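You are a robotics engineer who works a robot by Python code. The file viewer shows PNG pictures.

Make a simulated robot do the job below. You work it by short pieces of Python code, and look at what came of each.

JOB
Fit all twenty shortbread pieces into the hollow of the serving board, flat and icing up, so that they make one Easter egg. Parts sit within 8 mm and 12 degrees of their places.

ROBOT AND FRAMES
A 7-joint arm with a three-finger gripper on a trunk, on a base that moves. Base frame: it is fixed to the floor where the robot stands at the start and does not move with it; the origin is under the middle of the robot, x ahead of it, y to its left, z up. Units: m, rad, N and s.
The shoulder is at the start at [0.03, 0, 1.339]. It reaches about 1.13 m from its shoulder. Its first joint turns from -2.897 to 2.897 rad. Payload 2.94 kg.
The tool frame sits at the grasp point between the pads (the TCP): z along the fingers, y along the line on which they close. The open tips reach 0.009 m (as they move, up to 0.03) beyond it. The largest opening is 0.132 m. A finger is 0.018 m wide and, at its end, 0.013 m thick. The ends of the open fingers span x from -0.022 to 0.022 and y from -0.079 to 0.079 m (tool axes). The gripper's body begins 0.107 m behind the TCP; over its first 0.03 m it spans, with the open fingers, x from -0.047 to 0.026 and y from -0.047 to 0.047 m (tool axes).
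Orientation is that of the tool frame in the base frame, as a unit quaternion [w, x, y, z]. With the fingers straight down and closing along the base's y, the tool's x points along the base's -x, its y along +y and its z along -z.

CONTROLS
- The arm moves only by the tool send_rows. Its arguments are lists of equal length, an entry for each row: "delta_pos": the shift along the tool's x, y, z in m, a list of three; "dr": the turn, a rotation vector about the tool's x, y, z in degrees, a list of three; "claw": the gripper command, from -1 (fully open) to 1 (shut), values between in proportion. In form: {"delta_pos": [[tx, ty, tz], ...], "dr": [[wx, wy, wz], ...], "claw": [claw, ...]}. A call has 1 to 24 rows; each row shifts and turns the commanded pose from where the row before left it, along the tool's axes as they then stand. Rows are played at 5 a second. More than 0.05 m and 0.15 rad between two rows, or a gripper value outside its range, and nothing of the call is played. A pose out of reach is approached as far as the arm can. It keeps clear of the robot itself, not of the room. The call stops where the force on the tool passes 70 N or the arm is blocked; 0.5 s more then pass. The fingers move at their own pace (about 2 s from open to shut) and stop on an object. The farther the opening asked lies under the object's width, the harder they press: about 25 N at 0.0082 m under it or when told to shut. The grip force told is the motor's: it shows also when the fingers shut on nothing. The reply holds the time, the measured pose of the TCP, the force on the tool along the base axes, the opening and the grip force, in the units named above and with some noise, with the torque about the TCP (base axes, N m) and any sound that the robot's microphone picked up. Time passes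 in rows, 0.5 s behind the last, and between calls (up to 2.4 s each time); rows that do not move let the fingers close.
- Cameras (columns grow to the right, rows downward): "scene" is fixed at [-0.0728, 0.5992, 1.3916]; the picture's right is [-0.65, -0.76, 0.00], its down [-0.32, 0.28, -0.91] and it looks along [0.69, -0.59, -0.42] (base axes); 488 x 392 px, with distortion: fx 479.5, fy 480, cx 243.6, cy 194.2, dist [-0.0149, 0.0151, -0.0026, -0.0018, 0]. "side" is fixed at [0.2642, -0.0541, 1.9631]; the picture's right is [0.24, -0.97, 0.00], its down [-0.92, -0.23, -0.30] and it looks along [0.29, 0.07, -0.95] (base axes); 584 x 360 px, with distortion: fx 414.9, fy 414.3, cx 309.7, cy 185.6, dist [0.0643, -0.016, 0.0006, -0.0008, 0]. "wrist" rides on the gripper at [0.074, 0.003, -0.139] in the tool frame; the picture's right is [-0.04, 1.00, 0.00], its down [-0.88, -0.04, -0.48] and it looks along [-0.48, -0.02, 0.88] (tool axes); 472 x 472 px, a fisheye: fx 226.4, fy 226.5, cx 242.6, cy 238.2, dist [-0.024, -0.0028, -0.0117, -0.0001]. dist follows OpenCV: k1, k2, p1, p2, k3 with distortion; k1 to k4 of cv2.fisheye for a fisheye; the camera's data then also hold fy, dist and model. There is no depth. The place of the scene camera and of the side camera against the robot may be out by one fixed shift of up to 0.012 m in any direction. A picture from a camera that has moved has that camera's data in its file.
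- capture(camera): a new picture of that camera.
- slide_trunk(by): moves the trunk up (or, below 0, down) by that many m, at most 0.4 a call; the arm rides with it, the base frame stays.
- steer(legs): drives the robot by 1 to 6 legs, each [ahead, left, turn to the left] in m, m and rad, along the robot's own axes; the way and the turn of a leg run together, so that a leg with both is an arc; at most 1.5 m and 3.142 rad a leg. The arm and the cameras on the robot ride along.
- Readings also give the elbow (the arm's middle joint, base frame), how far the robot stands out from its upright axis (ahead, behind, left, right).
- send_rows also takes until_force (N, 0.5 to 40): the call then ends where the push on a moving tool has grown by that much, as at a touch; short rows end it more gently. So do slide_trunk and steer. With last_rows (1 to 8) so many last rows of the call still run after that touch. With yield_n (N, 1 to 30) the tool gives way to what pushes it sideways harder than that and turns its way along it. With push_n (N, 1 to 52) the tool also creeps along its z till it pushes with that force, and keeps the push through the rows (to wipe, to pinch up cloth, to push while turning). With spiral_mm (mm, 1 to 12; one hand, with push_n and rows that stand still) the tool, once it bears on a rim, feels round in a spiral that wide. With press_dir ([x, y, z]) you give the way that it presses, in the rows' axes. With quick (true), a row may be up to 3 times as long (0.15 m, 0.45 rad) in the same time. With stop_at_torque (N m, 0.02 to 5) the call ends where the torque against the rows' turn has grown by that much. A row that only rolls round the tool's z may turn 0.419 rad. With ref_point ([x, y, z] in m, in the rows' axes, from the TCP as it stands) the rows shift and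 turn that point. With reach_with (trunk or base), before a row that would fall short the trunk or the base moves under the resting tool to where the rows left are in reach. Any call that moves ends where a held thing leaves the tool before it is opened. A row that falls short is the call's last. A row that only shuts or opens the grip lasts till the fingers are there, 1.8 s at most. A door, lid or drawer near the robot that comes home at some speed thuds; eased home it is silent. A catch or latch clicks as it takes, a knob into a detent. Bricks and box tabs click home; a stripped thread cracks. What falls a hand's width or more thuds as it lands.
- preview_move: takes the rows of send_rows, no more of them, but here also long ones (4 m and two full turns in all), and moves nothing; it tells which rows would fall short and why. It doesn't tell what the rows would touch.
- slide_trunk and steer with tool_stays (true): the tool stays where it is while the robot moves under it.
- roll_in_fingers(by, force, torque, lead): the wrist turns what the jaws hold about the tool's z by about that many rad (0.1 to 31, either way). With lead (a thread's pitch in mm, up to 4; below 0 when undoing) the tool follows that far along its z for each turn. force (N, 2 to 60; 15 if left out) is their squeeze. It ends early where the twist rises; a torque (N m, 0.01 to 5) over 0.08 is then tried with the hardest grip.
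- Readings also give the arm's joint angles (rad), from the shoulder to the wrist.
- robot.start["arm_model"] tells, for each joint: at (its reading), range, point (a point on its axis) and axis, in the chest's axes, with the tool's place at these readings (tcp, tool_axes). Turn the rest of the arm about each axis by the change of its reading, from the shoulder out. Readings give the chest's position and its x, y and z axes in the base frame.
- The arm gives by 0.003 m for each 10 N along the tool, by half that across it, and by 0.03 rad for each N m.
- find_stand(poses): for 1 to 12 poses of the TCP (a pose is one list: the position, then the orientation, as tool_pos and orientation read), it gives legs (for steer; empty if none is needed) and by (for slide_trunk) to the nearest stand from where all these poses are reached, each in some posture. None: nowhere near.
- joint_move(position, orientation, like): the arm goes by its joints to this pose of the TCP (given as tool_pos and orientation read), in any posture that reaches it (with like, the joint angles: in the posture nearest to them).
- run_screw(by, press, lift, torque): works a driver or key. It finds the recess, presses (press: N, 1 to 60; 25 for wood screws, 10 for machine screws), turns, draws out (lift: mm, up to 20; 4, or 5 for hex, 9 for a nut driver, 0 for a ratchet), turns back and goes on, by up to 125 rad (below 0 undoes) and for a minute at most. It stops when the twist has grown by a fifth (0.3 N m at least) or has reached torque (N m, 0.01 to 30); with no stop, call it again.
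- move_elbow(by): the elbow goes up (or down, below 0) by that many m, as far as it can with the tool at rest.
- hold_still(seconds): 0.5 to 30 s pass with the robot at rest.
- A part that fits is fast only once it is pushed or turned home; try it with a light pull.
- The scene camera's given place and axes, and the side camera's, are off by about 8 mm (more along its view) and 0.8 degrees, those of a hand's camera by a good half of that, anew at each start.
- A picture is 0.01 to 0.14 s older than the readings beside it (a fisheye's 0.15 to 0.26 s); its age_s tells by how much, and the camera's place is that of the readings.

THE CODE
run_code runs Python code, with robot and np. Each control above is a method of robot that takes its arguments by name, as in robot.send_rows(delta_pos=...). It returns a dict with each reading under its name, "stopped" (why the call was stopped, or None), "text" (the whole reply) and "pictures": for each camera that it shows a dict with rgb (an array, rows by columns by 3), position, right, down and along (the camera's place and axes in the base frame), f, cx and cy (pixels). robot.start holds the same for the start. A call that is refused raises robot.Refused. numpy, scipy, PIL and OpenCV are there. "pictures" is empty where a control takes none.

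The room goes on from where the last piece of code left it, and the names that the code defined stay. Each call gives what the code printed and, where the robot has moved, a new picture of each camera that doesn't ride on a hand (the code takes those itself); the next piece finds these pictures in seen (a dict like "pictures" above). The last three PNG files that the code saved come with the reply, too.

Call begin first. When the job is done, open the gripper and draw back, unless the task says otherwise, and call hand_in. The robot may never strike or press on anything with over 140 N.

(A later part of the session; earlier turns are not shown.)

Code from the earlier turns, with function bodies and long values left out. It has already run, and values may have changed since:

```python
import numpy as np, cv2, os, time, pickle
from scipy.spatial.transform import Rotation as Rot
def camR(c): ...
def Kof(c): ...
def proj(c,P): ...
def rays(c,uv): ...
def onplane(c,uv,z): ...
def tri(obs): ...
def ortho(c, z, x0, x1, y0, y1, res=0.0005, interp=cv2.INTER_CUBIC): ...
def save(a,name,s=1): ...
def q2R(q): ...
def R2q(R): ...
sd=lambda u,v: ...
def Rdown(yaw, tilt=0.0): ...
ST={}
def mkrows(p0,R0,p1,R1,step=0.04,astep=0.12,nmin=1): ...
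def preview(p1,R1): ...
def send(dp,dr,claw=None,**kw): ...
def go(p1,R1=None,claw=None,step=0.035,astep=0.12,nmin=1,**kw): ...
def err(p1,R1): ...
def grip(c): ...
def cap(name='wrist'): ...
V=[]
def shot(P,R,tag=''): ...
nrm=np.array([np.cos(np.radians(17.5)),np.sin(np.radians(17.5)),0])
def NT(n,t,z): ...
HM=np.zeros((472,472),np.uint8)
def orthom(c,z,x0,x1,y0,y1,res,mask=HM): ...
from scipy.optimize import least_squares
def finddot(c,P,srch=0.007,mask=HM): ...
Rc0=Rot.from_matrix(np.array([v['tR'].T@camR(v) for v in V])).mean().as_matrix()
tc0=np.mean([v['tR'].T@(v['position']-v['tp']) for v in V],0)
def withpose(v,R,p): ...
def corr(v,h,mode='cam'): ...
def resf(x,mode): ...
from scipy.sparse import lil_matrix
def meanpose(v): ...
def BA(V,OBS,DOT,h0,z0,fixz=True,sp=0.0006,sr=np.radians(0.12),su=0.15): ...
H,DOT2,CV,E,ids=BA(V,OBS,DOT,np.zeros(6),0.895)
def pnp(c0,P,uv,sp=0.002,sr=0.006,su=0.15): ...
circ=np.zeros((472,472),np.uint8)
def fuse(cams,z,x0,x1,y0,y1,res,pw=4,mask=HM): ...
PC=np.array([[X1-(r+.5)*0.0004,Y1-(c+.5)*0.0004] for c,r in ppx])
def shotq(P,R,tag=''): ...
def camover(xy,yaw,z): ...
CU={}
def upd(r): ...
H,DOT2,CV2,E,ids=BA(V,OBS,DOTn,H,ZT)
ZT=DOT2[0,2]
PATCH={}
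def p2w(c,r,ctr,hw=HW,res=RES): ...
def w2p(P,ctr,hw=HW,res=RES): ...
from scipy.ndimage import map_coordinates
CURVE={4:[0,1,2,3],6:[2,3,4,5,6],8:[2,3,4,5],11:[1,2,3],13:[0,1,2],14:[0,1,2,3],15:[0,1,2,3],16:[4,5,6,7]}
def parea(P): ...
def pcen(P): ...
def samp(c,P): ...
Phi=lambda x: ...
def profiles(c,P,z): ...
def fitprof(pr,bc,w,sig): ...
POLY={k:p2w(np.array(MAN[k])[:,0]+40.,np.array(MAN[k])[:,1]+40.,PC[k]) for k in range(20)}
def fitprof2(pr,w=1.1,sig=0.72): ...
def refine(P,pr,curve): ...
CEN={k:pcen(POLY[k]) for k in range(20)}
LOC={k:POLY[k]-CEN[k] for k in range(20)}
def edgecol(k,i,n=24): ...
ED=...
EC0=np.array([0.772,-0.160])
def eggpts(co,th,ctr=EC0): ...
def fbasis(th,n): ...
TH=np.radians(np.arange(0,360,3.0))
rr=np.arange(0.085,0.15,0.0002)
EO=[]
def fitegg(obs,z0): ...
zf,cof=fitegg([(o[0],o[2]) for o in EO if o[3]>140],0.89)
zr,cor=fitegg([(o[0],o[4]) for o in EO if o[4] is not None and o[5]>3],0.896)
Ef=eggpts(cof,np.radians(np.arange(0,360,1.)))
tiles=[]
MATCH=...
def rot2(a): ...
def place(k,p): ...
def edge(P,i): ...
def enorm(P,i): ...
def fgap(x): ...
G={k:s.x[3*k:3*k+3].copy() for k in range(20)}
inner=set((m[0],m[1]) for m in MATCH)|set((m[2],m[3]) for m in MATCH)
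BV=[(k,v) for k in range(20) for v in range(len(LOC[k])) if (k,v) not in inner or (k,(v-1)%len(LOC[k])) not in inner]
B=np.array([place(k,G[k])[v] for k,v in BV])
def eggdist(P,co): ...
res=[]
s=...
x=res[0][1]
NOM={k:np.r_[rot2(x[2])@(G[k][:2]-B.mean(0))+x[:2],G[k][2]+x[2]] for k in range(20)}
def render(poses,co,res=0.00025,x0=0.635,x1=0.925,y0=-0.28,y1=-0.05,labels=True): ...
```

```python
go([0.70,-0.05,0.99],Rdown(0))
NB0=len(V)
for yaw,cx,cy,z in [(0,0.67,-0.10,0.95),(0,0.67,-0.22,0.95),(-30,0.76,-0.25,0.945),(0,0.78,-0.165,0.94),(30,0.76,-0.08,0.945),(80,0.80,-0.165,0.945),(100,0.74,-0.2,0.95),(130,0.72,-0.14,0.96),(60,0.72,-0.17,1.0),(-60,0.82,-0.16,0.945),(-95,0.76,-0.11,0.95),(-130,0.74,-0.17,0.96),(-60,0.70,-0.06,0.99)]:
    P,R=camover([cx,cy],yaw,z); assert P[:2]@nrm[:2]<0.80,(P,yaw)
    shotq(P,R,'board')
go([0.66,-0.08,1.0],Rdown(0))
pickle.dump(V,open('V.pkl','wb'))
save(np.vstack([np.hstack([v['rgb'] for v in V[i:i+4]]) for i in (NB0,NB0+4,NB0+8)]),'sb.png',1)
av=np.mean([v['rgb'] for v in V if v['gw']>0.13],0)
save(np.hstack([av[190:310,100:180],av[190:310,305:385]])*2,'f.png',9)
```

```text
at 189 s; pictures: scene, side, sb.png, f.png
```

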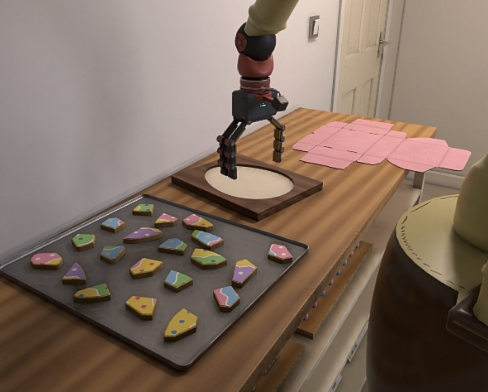

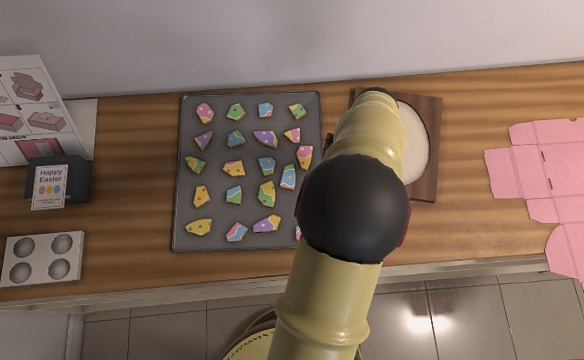

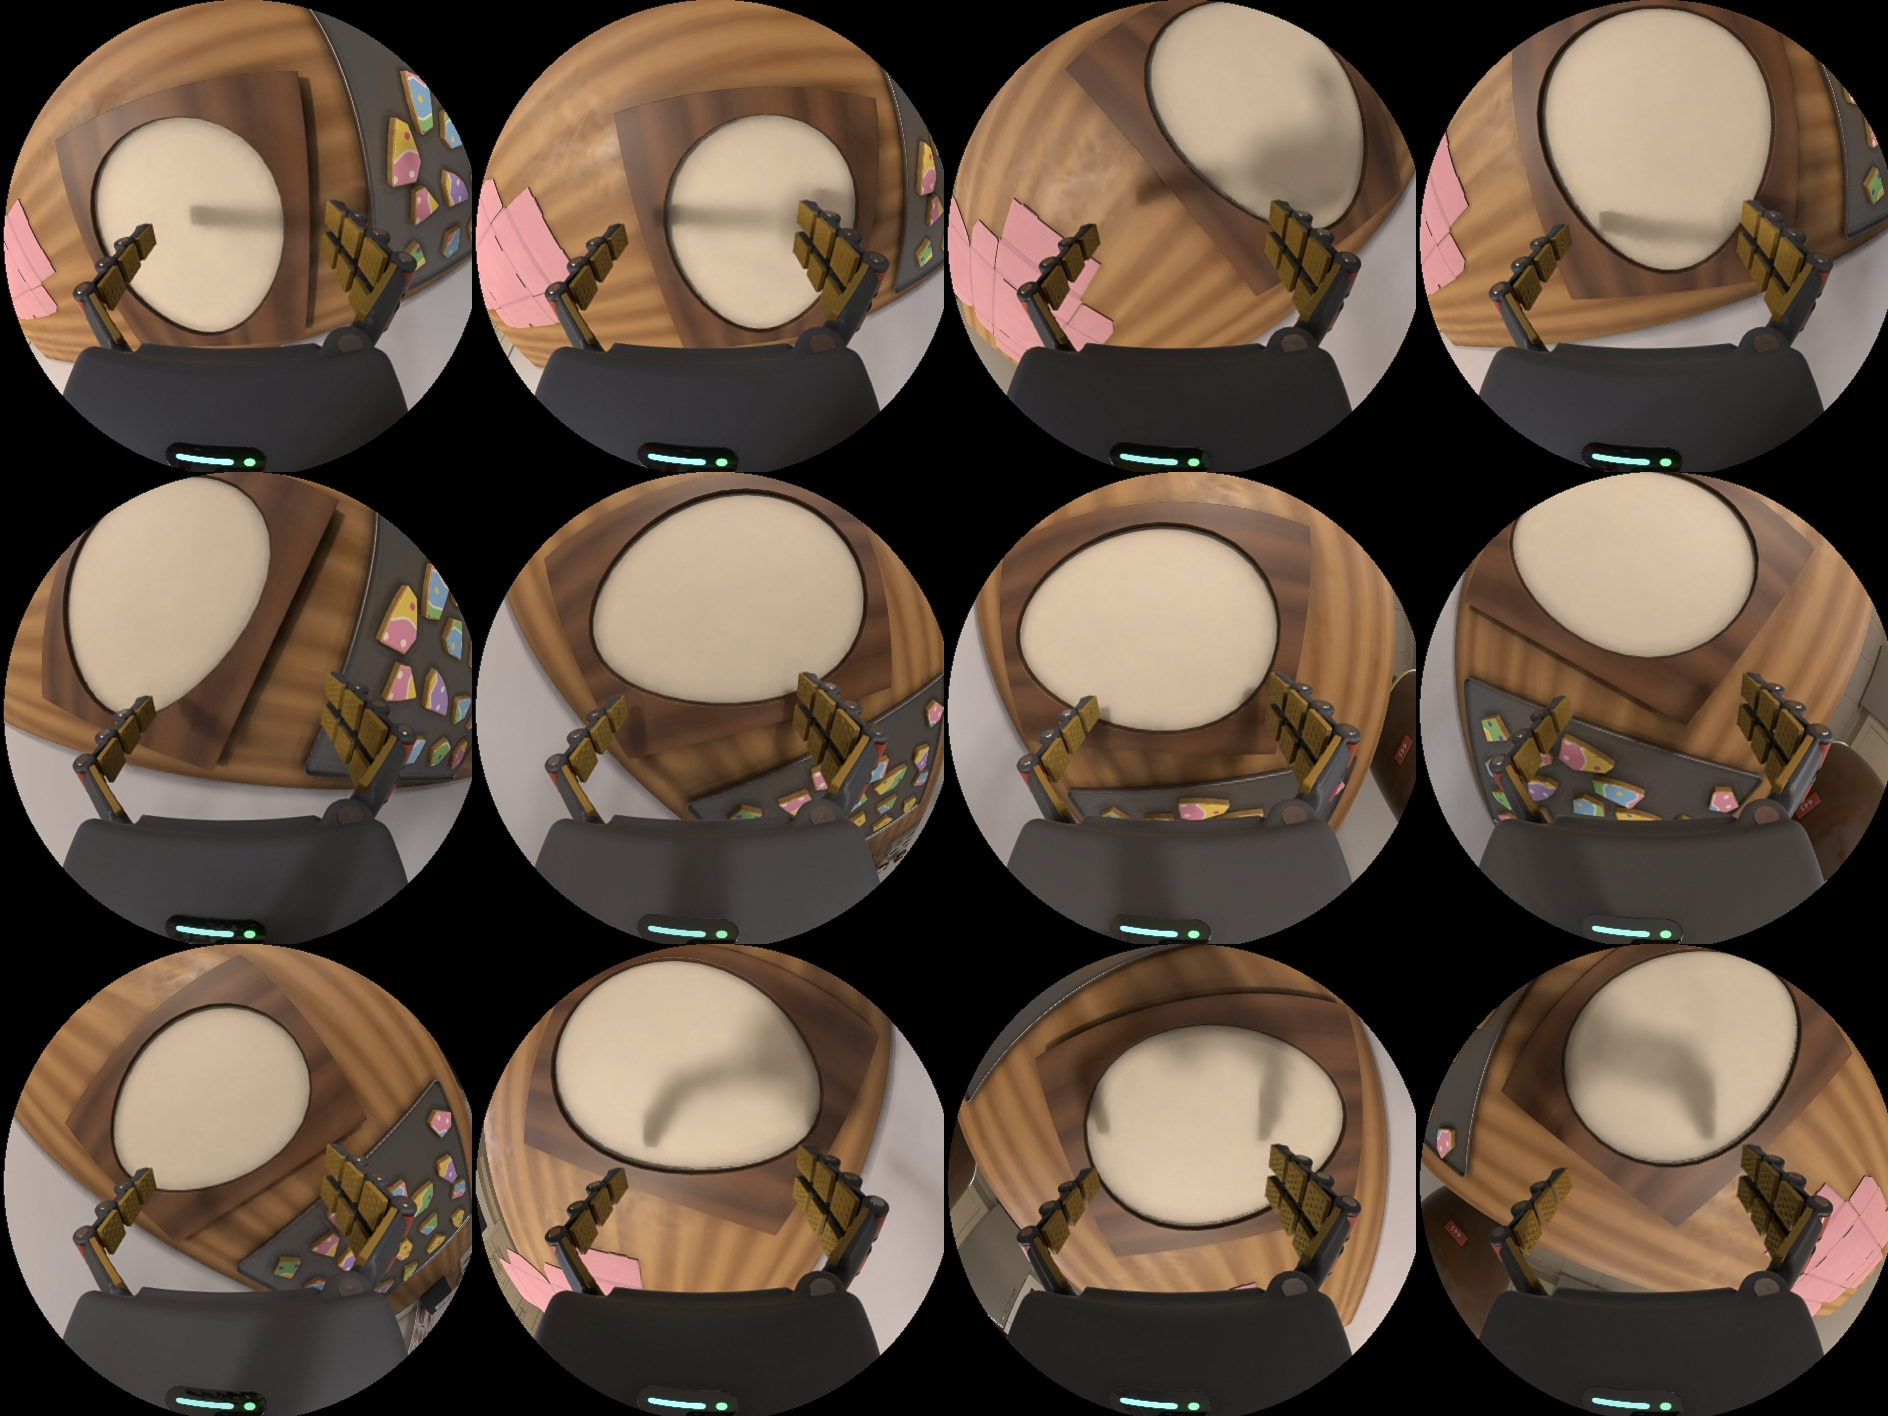

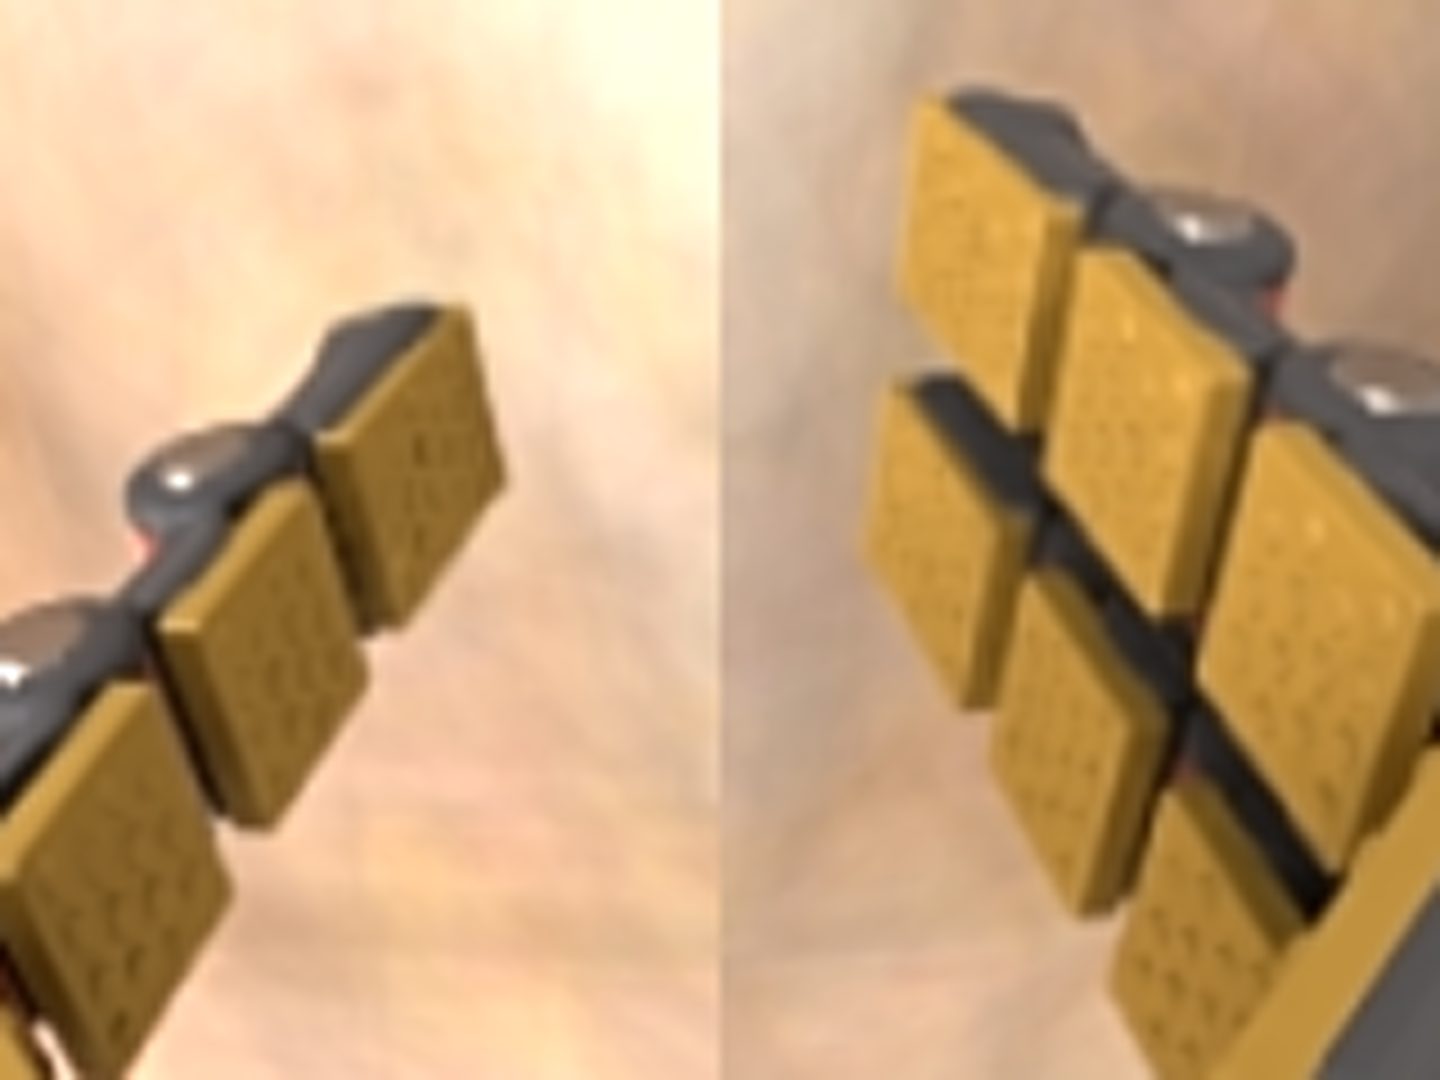

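```python
Rcam=Rc0@Rot.from_rotvec(H[3:6]).as_matrix(); tcam=tc0+Rc0@H[:3]
CT=withpose(V[0],Rcam,tcam)  # camera in tool frame
print(tcam)
for pts,y,u0,xo in [([(470,302),(510,487),(343,438),(402,630)],-0.066,100,0),([(917,93),(895,292),(887,382),(861,555),(1052,212),(1018,432),(998,512),(963,710)],0.066,305,720)]:
    for x_,y_ in pts:
        d=rays(CT,[(u0+(x_-xo+.5)/9-.5,190+(y_+.5)/9-.5)])[0]; print(np.round((tcam+d*(y-tcam[1])/d[1])*1000,1))
def campose(v):
    R,p=meanpose(v); return corr(withpose(v,R,p),H)
def toolof(c):
    R=camR(c)@Rcam.T; return c['position']-R@tcam,R
def dotpose(v,skip=(16,)):
    c=campose(v); P=[];U=[]
    for k,Q in enumerate(DOT2):
        if k in skip: continue
        o=finddot(c,Q,0.003,v.get('mask',circ))
        if o is not None: P.append(Q);U.append(o[0])
    c2,e=pnp(c,np.array(P),np.array(U),sp=0.0006,sr=0.002); return c2,len(P),e
def claw4(w): return float(np.clip(1-2*w/0.132,-1,1))
grip(claw4(0.045))
P=np.array([0.545,0.045,0.96]); R=Rdown(17.5); go(P,R); go([P[0],P[1],0.925],R)
upd(robot.hold_still(seconds=0.5)); w=cap(); save(w['rgb'],'w.png',2); print(ST['r']['text'])
```

```text
[ 0.07328318  0.00797987 -0.13870307]
[  8.8 -66.   12.6]
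[ -9.2 -66.   12. ]
[ 10.1 -66.  -14.8]
[ -7.5 -66.  -14.1]
[22.9 66.  10.4]
[ 5.2 66.  10.6]
[-2.9 66.   9.9]
[-20.4  66.   10.3]
[ 24.  66. -18.]
[  7.   66.  -17.9]
[ -0.2  66.  -16.8]
[-17.7  66.  -17.4]
time_s: 193.8
tool_pos: [0.5458, 0.0483, 0.9252]
orientation: [-0.003, -0.155, 0.988, -0.003]
contact_force: [-1.6, -0.2, -0.8]
mean force: [0.17, -0.22, -0.35]
wrist_torque: [0.01, -0.02, -0.01]
grip_width: 0.0454
gripper_force: 0.0
joint angles: [-0.229, 0.227, 0.764, 1.754, -0.016, 0.398, -0.068]
elbow: [0.3505, 0.0047, 1.5599]
trunk travel left (down, up): [-0.319, 0.221]
robot x, y, heading: [0.064, -0.0546, 0.0]
stands out: [0.54, 0.298, 0.278, 0.273]
chest position: [0.0703, -0.0532, 1.2547]
chest axes: [[1.0, 0.0, -0.0042], [0.0, 1.0, -0.0018], [0.0042, 0.0018, 1.0]]
at 194 s; pictures: scene, side, w.png
```

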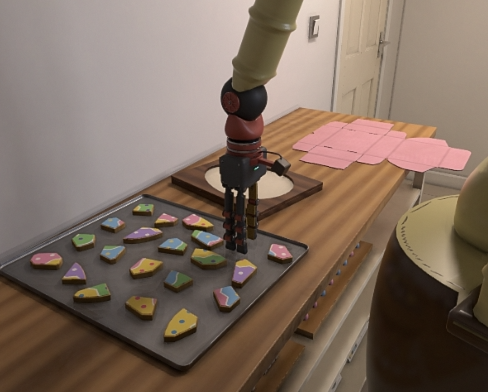

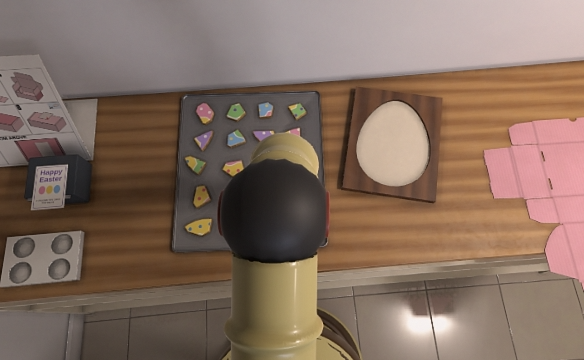

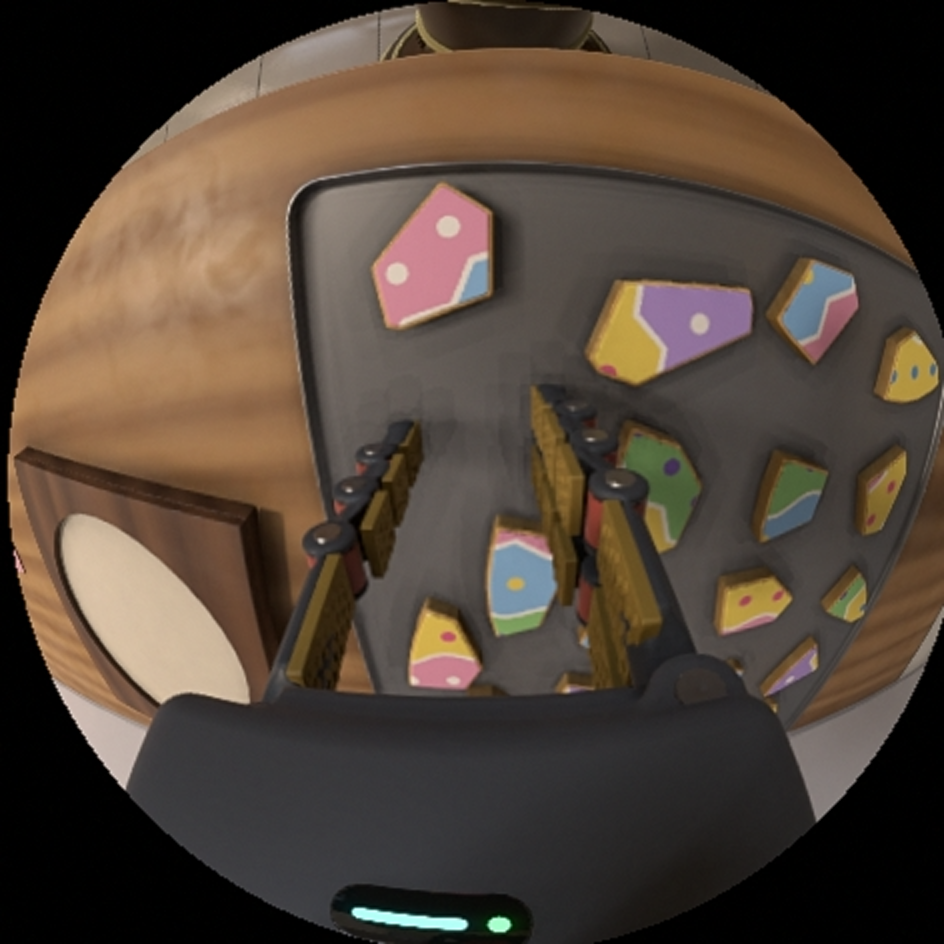

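```python
def touch(dist=0.02,f=2.0,st=0.001):
    n=int(round(dist/st)); d=(ST['R'].T@np.array([0,0,-st])).tolist()
    return send([d]*n,[[0,0,0]]*n,until_force=f)
def look(t=0.5):
    upd(robot.hold_still(seconds=t)); return cap()
def rep(w):
    c,n,e=dotpose(w); p,R=toolof(c); print('vision tool',np.round(p,4),np.round(np.degrees(Rot.from_matrix(R@Rdown(17.5).T).as_rotvec()),2),n,round(e,2),'read',w['tp'],'F',ST['r'].get('mean force'),'gw',w['gw']); return p
rep(w)
r=touch(0.022); print(r['text'])
w=look(1.0); rep(w); save(w['rgb'],'w.png',2)
for i in range(3):
    send([[0,0,-0.0005]],[[0,0,0]]); w=look(1.0); rep(w)
```

```text
vision tool [0.5452 0.0488 0.9249] [-0.45  0.25  0.34] 6 0.06 read [0.5458 0.0483 0.9252] F [0.17, -0.22, -0.35] gw 0.0454
  extra: {'stopped in row 12': "the force on the tool changed by as much as was asked; the commanded pose now lies on the row's line, as far along as the tool got"}
time_s: 196.7
tool_pos: [0.5465, 0.0464, 0.9147]
orientation: [-0.003, -0.154, 0.988, -0.003]
contact_force: [0.6, -0.3, 1.3]
wrist_torque: [-0.01, -0.03, 0.0]
grip_width: 0.0454
gripper_force: 0.0
joint angles: [-0.223, 0.248, 0.773, 1.742, -0.016, 0.38, -0.073]
elbow: [0.3565, 0.0006, 1.5547]
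joints allow a turn about the tool's z of: [2.967, -2.793]
trunk travel left (down, up): [-0.319, 0.221]
robot x, y, heading: [0.064, -0.0546, 0.0]
stands out: [0.541, 0.298, 0.278, 0.273]
chest position: [0.0705, -0.0532, 1.2547]
chest axes: [[1.0, 0.0, -0.0043], [-0.0001, 1.0, -0.0018], [0.0043, 0.0018, 1.0]]
stopped in row 12: the force on the tool changed by as much as was asked; the commanded pose now lies on the row's line, as far along as the tool got
vision tool [0.5466 0.0465 0.9142] [-0.51  0.3   0.34] 6 0.07 read [0.5464 0.0463 0.9148] F [-0.11, -0.04, -0.26] gw 0.0454
vision tool [0.5463 0.0459 0.9145] [-0.47  0.29  0.33] 6 0.04 read [0.5465 0.0452 0.914 ] F [-0.02, 0.02, -0.11] gw 0.0454
vision tool [0.546  0.0453 0.915 ] [-0.53  0.28  0.32] 6 0.04 read [0.5455 0.0449 0.9156] F [0.02, 0.24, 0.22] gw 0.0454
vision tool [0.5456 0.0462 0.9154] [-0.55  0.27  0.32] 6 0.05 read [0.545  0.0475 0.9161] F [-0.05, 0.22, 0.02] gw 0.0454
at 203 s; pictures: scene, side, w.png
```

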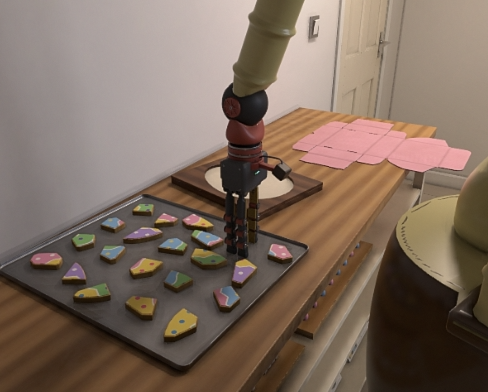

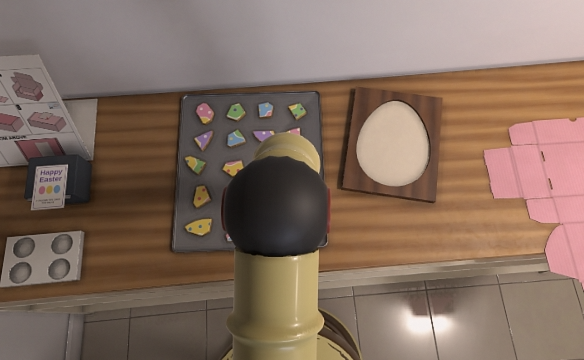

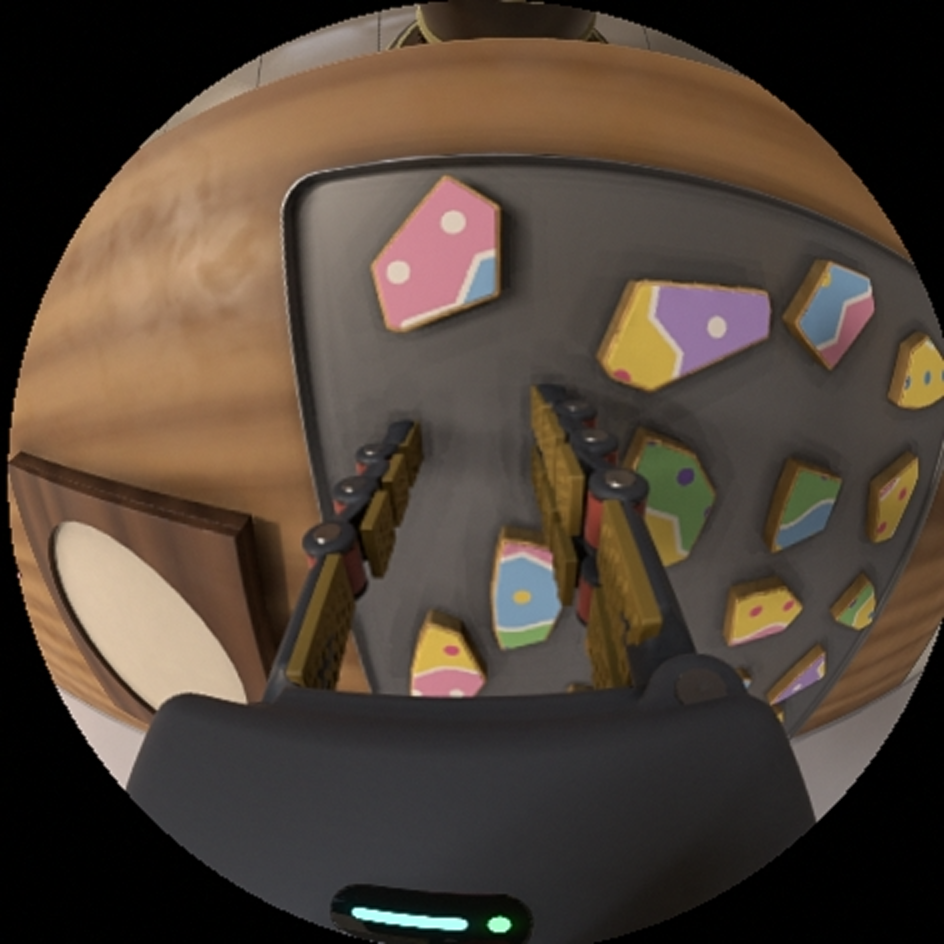

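```python
for i in range(5):
    send([[0,0,0.0007]],[[0,0,0]]); w=look(1.0); rep(w)
    if ST['r']['mean force'][2]>3: break
send([[0,0,-0.012]],[[0,0,0]])
def tipv(w):
    c,n,e=dotpose(w); p,R=toolof(c); return p+R[:,2]*0.032,R
w=look(); t0,R0_=tipv(w); cmd=np.zeros(3)
def trial(d,n=1,hold=False):
    global cmd
    if hold: upd(robot.hold_still(seconds=1.0))
    else: send([list(np.array(d)/1000/n)]*n,[[0,0,0]]*n)
    cmd=cmd+np.array(d); w=look(); t,R=tipv(w)
    print(d,n,hold,'err',np.round(R0_.T@(t-t0)*1000-cmd,2),'rot',np.round(np.degrees(Rot.from_matrix(R0_.T@R).as_rotvec()),2),'read',np.round(R0_.T@(w['tp']+R[:,2]*0.032-t)*1000,1))
for i in range(2): trial([0,0,0],hold=True)
for i in range(5): trial([0,0,0])
for d in ([1,0,0],[1,0,0],[-1,0,0],[-1,0,0],[0,1,0],[0,1,0],[0,-1,0],[0,-1,0],[0,0,5],[0,0,-5],[0,0,5],[0,0,-5]): trial(d)
for d in ([0,0,8],[0,0,-8],[0,0,8],[0,0,-8]): trial(d,4)
```

```text
vision tool [0.5456 0.0462 0.9154] [-0.55  0.27  0.32] 6 0.05 read [0.545  0.0475 0.9161] F [0.28, 0.16, -0.07] gw 0.0454
vision tool [0.5456 0.0457 0.914 ] [-0.52  0.25  0.33] 6 0.03 read [0.5452 0.0458 0.9141] F [-0.07, 0.38, 0.11] gw 0.0454
vision tool [0.5457 0.0458 0.9141] [-0.44  0.23  0.36] 6 0.03 read [0.5454 0.0459 0.914 ] F [-0.78, -0.74, 1.45] gw 0.0454
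vision tool [0.5457 0.0458 0.9141] [-0.44  0.22  0.36] 6 0.03 read [0.5454 0.0459 0.914 ] F [-0.55, -0.65, 1.59] gw 0.0454
vision tool [0.5455 0.0461 0.9138] [-0.26  0.09  0.35] 6 0.06 read [0.5452 0.0462 0.9138] F [-0.79, 0.05, 4.38] gw 0.0454
[0, 0, 0] 1 True err [ 0.35 -0.02 -0.11] rot [ 0.01  0.02 -0.  ] read [1.2 0.7 0.4]
[0, 0, 0] 1 True err [ 0.35 -0.04 -0.09] rot [0.01 0.02 0.  ] read [1.2 0.7 0.4]
[0, 0, 0] 1 False err [ 0.37 -0.04 -0.08] rot [0.   0.02 0.  ] read [1.2 0.6 0.4]
[0, 0, 0] 1 False err [ 0.36 -0.02 -0.09] rot [ 0.    0.03 -0.  ] read [1.2 0.7 0.4]
[0, 0, 0] 1 False err [ 0.36 -0.02 -0.07] rot [0.01 0.02 0.  ] read [1.2 0.7 0.4]
[0, 0, 0] 1 False err [ 0.35 -0.03 -0.08] rot [ 0.01  0.02 -0.  ] read [1.2 0.7 0.4]
[0, 0, 0] 1 False err [ 0.36 -0.03 -0.09] rot [0.01 0.02 0.  ] read [1.2 0.7 0.4]
[1, 0, 0] 1 False err [0.33 0.46 0.54] rot [-0.    0.02 -0.  ] read [ 0.   0.6 -0.7]
[1, 0, 0] 1 False err [-0.22 -0.14  0.02] rot [0.03 0.04 0.01] read [ 0.   0.8 -0.6]
[-1, 0, 0] 1 False err [-0.54  0.54  0.7 ] rot [-0.04 -0.01 -0.02] read [0.6 0.4 1.4]
[-1, 0, 0] 1 False err [0.09 0.56 0.36] rot [-0.05  0.01 -0.01] read [0.5 0.4 1.4]
[0, 1, 0] 1 False err [-0.67  1.03 -0.06] rot [-0.02 -0.03 -0.  ] read [ 0.2 -0.3  0.1]
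[0, 1, 0] 1 False err [-0.52  1.01 -0.42] rot [-0.06 -0.02 -0.  ] read [-1.1  0.3 -0.1]
[0, -1, 0] 1 False err [0.01 1.43 0.21] rot [-0.05  0.01  0.  ] read [1.2 0.3 0.9]
[0, -1, 0] 1 False err [-0.14  0.67 -0.33] rot [-0.02 -0.01 -0.01] read [ 0.4 -0.8  0.1]
[0, 0, 5] 1 False err [ 0.18  1.61 -0.72] rot [-0.08  0.02 -0.  ] read [-0.8 -0.4  1.7]
[0, 0, -5] 1 False err [-0.2   0.34 -0.16] rot [-0.1  -0.09 -0.  ] read [ 0.5 -1.4 -0.4]
[0, 0, 5] 1 False err [ 0.34  1.29 -0.72] rot [-0.09 -0.07 -0.  ] read [ 1.  -0.4  0.5]
[0, 0, -5] 1 False err [-0.32  0.7  -0.63] rot [-0.03  0.04  0.  ] read [-0.5  0.4 -0.3]
[0, 0, 8] 4 False err [-0.24  0.83  0.21] rot [0.   0.02 0.  ] read [-0.7  0.2  0.6]
[0, 0, -8] 4 False err [0.09 0.68 0.19] rot [-0.01  0.05 -0.01] read [0.6 0.6 0. ]
[0, 0, 8] 4 False err [0.26 0.41 0.25] rot [-0.    0.03 -0.  ] read [ 0.4  0.7 -1. ]
[0, 0, -8] 4 False err [ 0.59  1.4  -0.05] rot [-0.04 -0.03 -0.  ] read [ 1.  -0.5 -0.6]
at 237 s; pictures: scene, side
```

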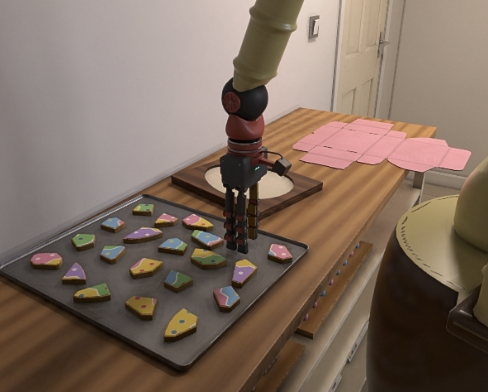

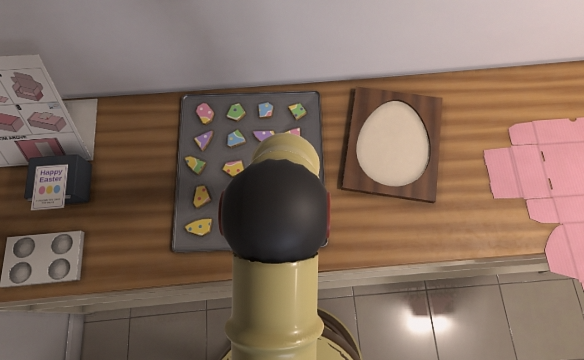

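```python
send([[0,0,-0.03]]*2,[[0,0,0]]*2)
def samp1(c,P,ch=None):
    uv=proj(c,P).astype(np.float32); sh=uv.shape[:-1]; u=uv.reshape(-1,2)
    if 'f32' not in c or c.get('f32id')!=id(c['rgb']): c['f32']=c['rgb'].astype(np.float32); c['f32id']=id(c['rgb'])
    im=c['f32']
    out=np.stack([map_coordinates(im[...,i],[u[:,1],u[:,0]],order=3,mode='nearest') for i in range(3)],-1)
    return out.reshape(sh+(3,)),uv
def edges(c,P,N,z,rng=0.002,sign=0,mask=None,minq=0.05):
    # returns uv of the edge, strength, ok
    d=np.arange(-rng-0.0004,rng+0.00041,0.0002); T=np.stack([-N[:,1],N[:,0]],1); s=np.array([-0.0015,-0.0005,0.0005,0.0015])
    Q=P[:,None,None,:]+d[None,:,None,None]*N[:,None,None,:]+s[None,None,:,None]*T[:,None,None,:]
    Q=np.concatenate([Q,np.full(Q.shape[:-1]+(1,),z)],-1); S,uv=samp1(c,Q)
    if mask is None: mask=c.get('mask',HM)
    ok=(map_coordinates(mask,[uv[...,1],uv[...,0]],order=0)>0).all((1,2))
    D=np.c_[P,np.full(len(P),z)]-c['position']; ok&=(-D[:,2]/np.linalg.norm(D,axis=1))>0.6
    L=S.mean(2)@np.array([0.4,0.45,0.15]); g=np.gradient(L,axis=1)/0.2
    g=np.abs(g) if sign==0 else g*sign
    j=g[:,1:-1].argmax(1)+1; a=np.arange(len(P)); y0,y1,y2=g[a,j-1],g[a,j],g[a,j+1]
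    ok&=(j>1)&(j<len(d)-2); off=d[j]+0.0002*0.5*(y0-y2)/np.minimum(y0-2*y1+y2,-1e-6)
    E=np.c_[P+off[:,None]*N,np.full(len(P),z)]
    return proj(c,E),y1,ok,L
BID=list(range(18,26))+list(range(NB0,len(V)))
for i in BID:
    if i>=NB0: CV[i]=campose(V[i])
cb=np.array([[0.96-(r+.5)*0.0006,0.0-(c-533+.5)*0.0006] for c,r in [(580,44),(997,7),(1042,530),(625,567)]]); print(cb)
BP=np.r_[cb.mean(0),np.arctan2(*(cb[0]-cb[3])[::-1]),np.linalg.norm(cb[0]-cb[3])/2,np.linalg.norm(cb[0]-cb[1])/2,0.8975]; print(BP)
def rectpts(BP,st=0.006):
    a,b=BP[3],BP[4]; P=[];N=[];I=[]
    for s,(n,h,l) in enumerate([((1,0),a,b),((0,1),b,a),((-1,0),a,b),((0,-1),b,a)]):
        n=np.array(n,float); t=np.array([-n[1],n[0]])
        for u in np.arange(-l+0.005,l-0.005,st): P.append(n*h+t*u);N.append(n);I.append(s)
    R=rot2(BP[2]); return np.array(P)@R.T+BP[:2],np.array(N)@R.T,np.array(I)
def rectres(P,I,BP):
    L=(P-BP[:2])@rot2(BP[2]); return np.choose(I,[L[:,0]-BP[3],L[:,1]-BP[4],-L[:,0]-BP[3],-L[:,1]-BP[4]])
tiles=[]
for i in (NB0+0,NB0+3,NB0+5,NB0+10):
    c=CV[i]; P,N,I=rectpts(BP); uv,q,ok,_=edges(c,P,N,BP[5],0.003)
    t=cv2.resize(c['rgb'],None,fx=2,fy=2,interpolation=cv2.INTER_CUBIC)
    for p,qq in zip(uv[ok],q[ok]): cv2.circle(t,(int(p[0]*2+1),int(p[1]*2+1)),1,(0,255,0) if qq>5 else (255,0,0),-1)
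    tiles.append(t[:720]); e=rectres(onplane(c,uv,BP[5])[:,:2],I,BP)*1000
    print(i,[(np.round(np.median(e[ok&(I==s)]),2),np.round(np.std(e[ok&(I==s)]),2),np.round(np.median(q[ok&(I==s)]))) for s in range(4) if (ok&(I==s)).any()])
save(np.vstack([np.hstack(tiles[:2]),np.hstack(tiles[2:])]),'c.png')
```

```text
[[ 0.9333 -0.0285]
 [ 0.9555 -0.2787]
 [ 0.6417 -0.3057]
 [ 0.6195 -0.0555]]
[ 0.7875     -0.1671      0.08583067  0.15747971  0.12559148  0.8975    ]
47 [(np.float64(-0.77), np.float64(0.63), np.float64(22.0)), (np.float64(-0.33), np.float64(0.52), np.float64(17.0)), (np.float64(-1.02), np.float64(0.18), np.float64(12.0))]
50 [(np.float64(-1.46), np.float64(0.39), np.float64(10.0)), (np.float64(0.54), np.float64(1.17), np.float64(6.0)), (np.float64(-1.42), np.float64(0.38), np.float64(13.0))]
52 [(np.float64(-1.71), np.float64(0.22), np.float64(12.0)), (np.float64(0.04), np.float64(1.01), np.float64(4.0)), (np.float64(-0.46), np.float64(0.32), np.float64(16.0)), (np.float64(-2.86), np.float64(1.31), np.float64(9.0))]
57 [(np.float64(-1.4), np.float64(0.26), np.float64(10.0)), (np.float64(0.13), np.float64(0.48), np.float64(26.0)), (np.float64(-0.33), np.float64(0.48), np.float64(11.0)), (np.float64(-2.51), np.float64(0.43), np.float64(8.0))]
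at 238 s; pictures: scene, side, c.png
```

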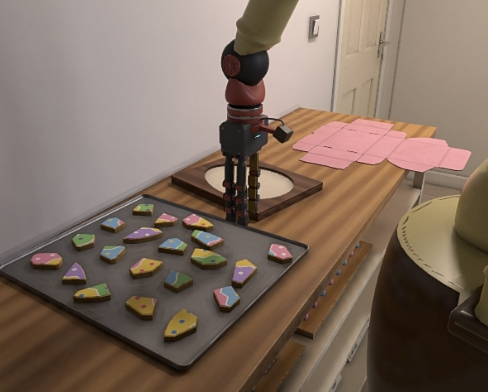

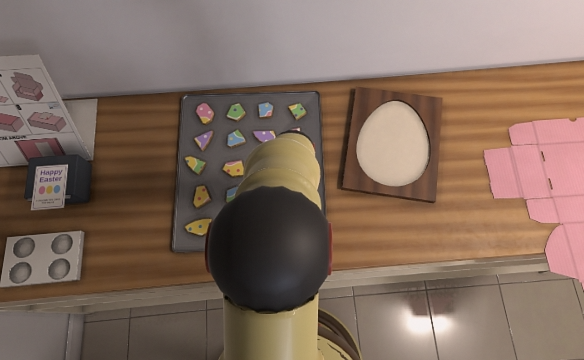

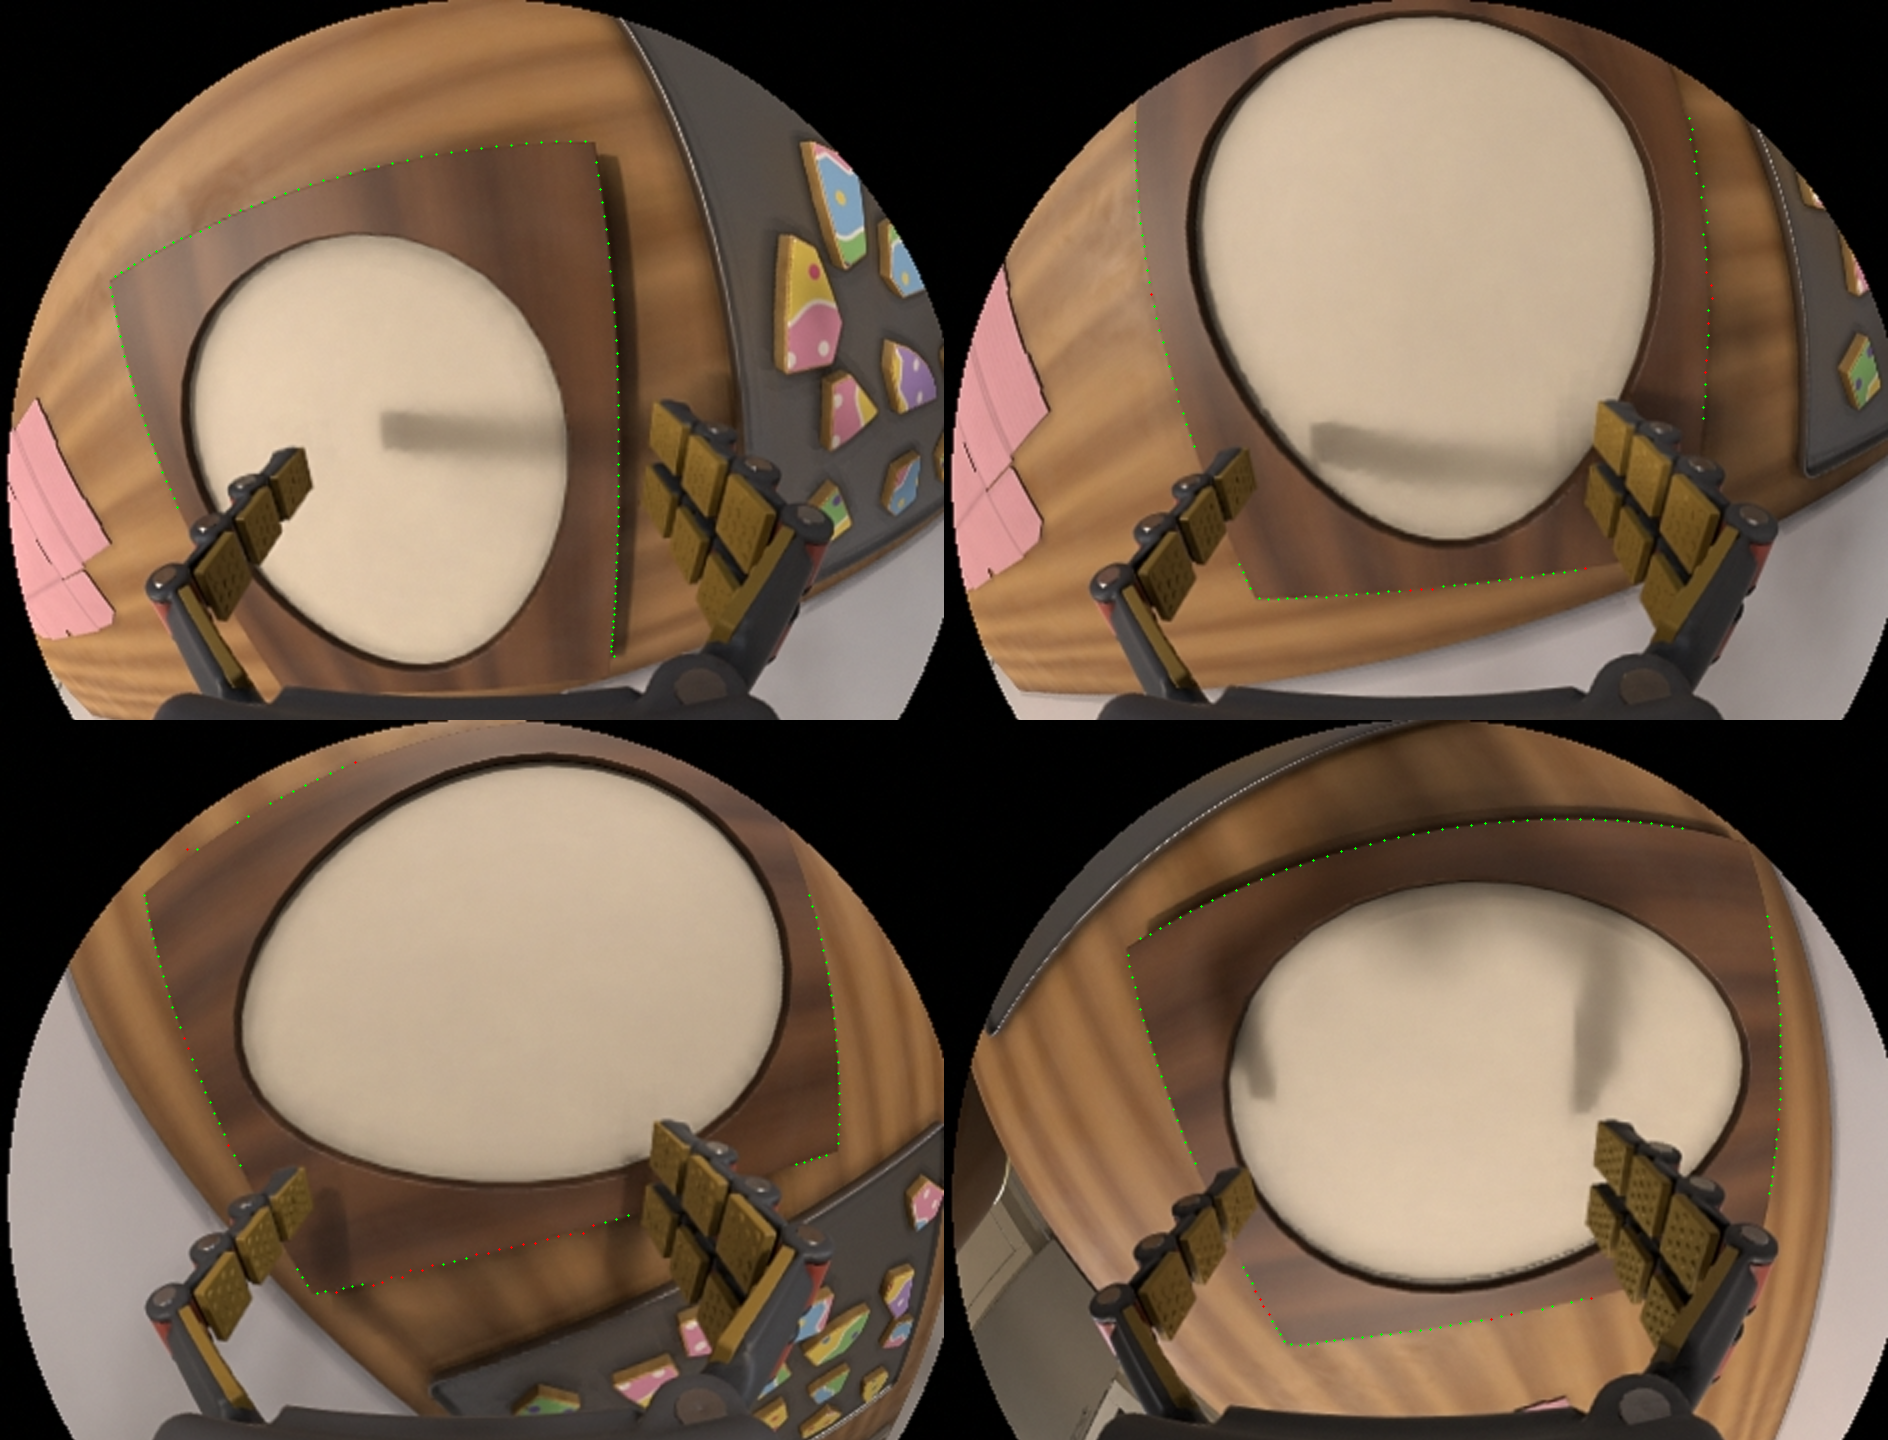

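```python
NF=10
def eggL(co,th):
    r=fbasis(th,NF)@co; return np.stack([r*np.cos(th),r*np.sin(th)],-1)
def eggW(BP,co,n=360):
    th=np.arange(n)*2*np.pi/n; E=eggL(co,th); T=eggL(co,th+1e-4)-eggL(co,th-1e-4); N=np.stack([T[:,1],-T[:,0]],1); N/=np.linalg.norm(N,axis=1)[:,None]
    R=rot2(BP[2]); return E@R.T+BP[:2],N@R.T
def eggres(P,BP,co):
    L=(P-BP[:2])@rot2(BP[2]); th=np.arctan2(L[:,1],L[:,0]); r=fbasis(th,NF)@co; dr=(fbasis(th+1e-4,NF)@co-r)/1e-4
    return (np.hypot(*L.T)-r)*r/np.hypot(r,dr)
L=(eggpts(cor,np.radians(np.arange(360.)))-BP[:2])@rot2(BP[2]); CO=np.linalg.lstsq(fbasis(np.arctan2(L[:,1],L[:,0]),NF),np.hypot(*L.T),rcond=None)[0]
ZF=0.8915
def boardobs(c,BP,CO,rng=0.002,floor=True):
    P,N,I=rectpts(BP); uv,q,ok,_=edges(c,P,N,BP[5],rng); ok&=q>6
    o={'ru':uv[ok],'rI':I[ok],'rq':q[ok]}
    E,N=eggW(BP,CO,120); s=((E-c['position'][:2])*N).sum(1)/(c['position'][2]-BP[5])
    uv,q,ok,_=edges(c,E,N,BP[5],min(rng,0.0016),+1); ok&=(s>0.3)&(q>6); o['tu']=uv[ok]
    lit=N@np.array([-0.05,1.0])>0.1
    uv,q,ok,_=edges(c,E,N,BP[5],rng,-1); ok&=(s<-0.02)&(q>20)&lit; o['hu']=uv[ok]
    uv,q,ok,_=edges(c,E,N,ZF,rng,-1); ok&=(s>0.15)&(q>20)&lit&floor; o['fu']=uv[ok]
    return o
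def boardres(c,o,BP,CO,zf):
    out=[]
    def sc(P): return np.linalg.norm(P-c['position'],axis=1)**2/(c['position'][2]-P[:,2])/226
    if len(o['ru']): P=onplane(c,o['ru'],BP[5]); out.append(rectres(P[:,:2],o['rI'],BP)/sc(P))
    else: out.append(np.zeros(0))
    for key,z in (('tu',BP[5]),('hu',BP[5]),('fu',zf)):
        if len(o[key]): P=onplane(c,o[key],z); out.append(eggres(P[:,:2],BP,CO)/sc(P))
        else: out.append(np.zeros(0))
    return out
def pert(c0,x): return withpose(c0,Rot.from_rotvec(x[3:6]).as_matrix()@camR(c0),c0['position']+x[:3])
C0s={i:campose(V[i]) for i in BID}
DO={}
for i in BID:
    P=[];U=[]
    for k,Q in enumerate(DOT2):
        if (k==16 and i>=NB0) or (k==24 and i<NB0): continue
        o=finddot(C0s[i],Q,0.003,HM)
        if o is not None: P.append(Q);U.append(o[0])
    DO[i]=(np.array(P).reshape(-1,3),np.array(U).reshape(-1,2))
XV=np.zeros((len(BID),6))
for it,rng in enumerate([0.004,0.002,0.0015]):
    BO={i:boardobs(pert(C0s[i],XV[a]),BP,CO,rng) for a,i in enumerate(BID)}
    ng=7+len(CO)
    def fv(a,x):
        i=BID[a]; e=x[ng+6*a:ng+6*a+6]; c=pert(C0s[i],e)
        return np.r_[np.concatenate(boardres(c,BO[i],x[:6],x[7:ng],x[6]))/0.4,(proj(c,DO[i][0])-DO[i][1]).ravel()/0.2,e[:3]/0.0004,e[3:]/0.001]
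    x0=np.r_[BP,ZF,CO,XV.ravel()]; lens=[len(fv(a,x0)) for a in range(len(BID))]
    S=lil_matrix((sum(lens),len(x0))); r0=0
    for a,l in enumerate(lens): S[r0:r0+l,:ng]=1; S[r0:r0+l,ng+6*a:ng+6*a+6]=1; r0+=l
    s=least_squares(lambda x:np.concatenate([fv(a,x) for a in range(len(BID))]),x0,jac_sparsity=S,loss='soft_l1',x_scale=0.001,max_nfev=25)
    BP=s.x[:6].copy(); ZF=s.x[6]; CO=s.x[7:ng].copy(); XV=s.x[ng:].reshape(-1,6).copy()
    rs=[boardres(pert(C0s[i],XV[a]),BO[i],BP,CO,ZF) for a,i in enumerate(BID)]
    print(np.round(BP,5),ZF,[(len(np.concatenate(q)),np.round(np.median(np.concatenate(q)),2),np.round(np.median(abs(np.concatenate(q))),2)) for q in zip(*rs)])
print(np.round(CO*1000,2)); print(np.round(XV[:,:3].std(0)*1000,2),np.round(XV[:,:3].mean(0)*1000,2),np.degrees(XV[:,3:].std(0)))
for a,i in enumerate(BID): CV[i]=pert(C0s[i],XV[a])
```

```text
[ 0.78692 -0.1664   0.09027  0.15695  0.12486  0.89666] 0.8889520517325493 [(2085, np.float64(-0.0), np.float64(0.1)), (1468, np.float64(-0.0), np.float64(0.13)), (66, np.float64(0.07), np.float64(0.19)), (803, np.float64(-0.01), np.float64(0.12))]
[ 0.78693 -0.1664   0.09032  0.15697  0.12486  0.89663] 0.8888799849405158 [(2103, np.float64(0.0), np.float64(0.09)), (1545, np.float64(0.0), np.float64(0.13)), (66, np.float64(0.06), np.float64(0.21)), (832, np.float64(-0.0), np.float64(0.12))]
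[ 0.78693 -0.1664   0.09031  0.15698  0.12487  0.89662] 0.8888722165751758 [(2108, np.float64(0.0), np.float64(0.09)), (1548, np.float64(0.0), np.float64(0.13)), (66, np.float64(0.06), np.float64(0.21)), (837, np.float64(-0.0), np.float64(0.12))]
[114.49  -5.51  -0.5   15.49   0.     3.91  -0.09   1.59  -0.01   1.16  -0.04   0.41   0.     0.24  -0.02   0.12  -0.     0.05  -0.02   0.03   0.  ]
[0.4  0.31 0.45] [-0.06 -0.01 -0.11] [0.04519089 0.03465536 0.04601082]
at 238 s; pictures: none, as the robot has not moved
```

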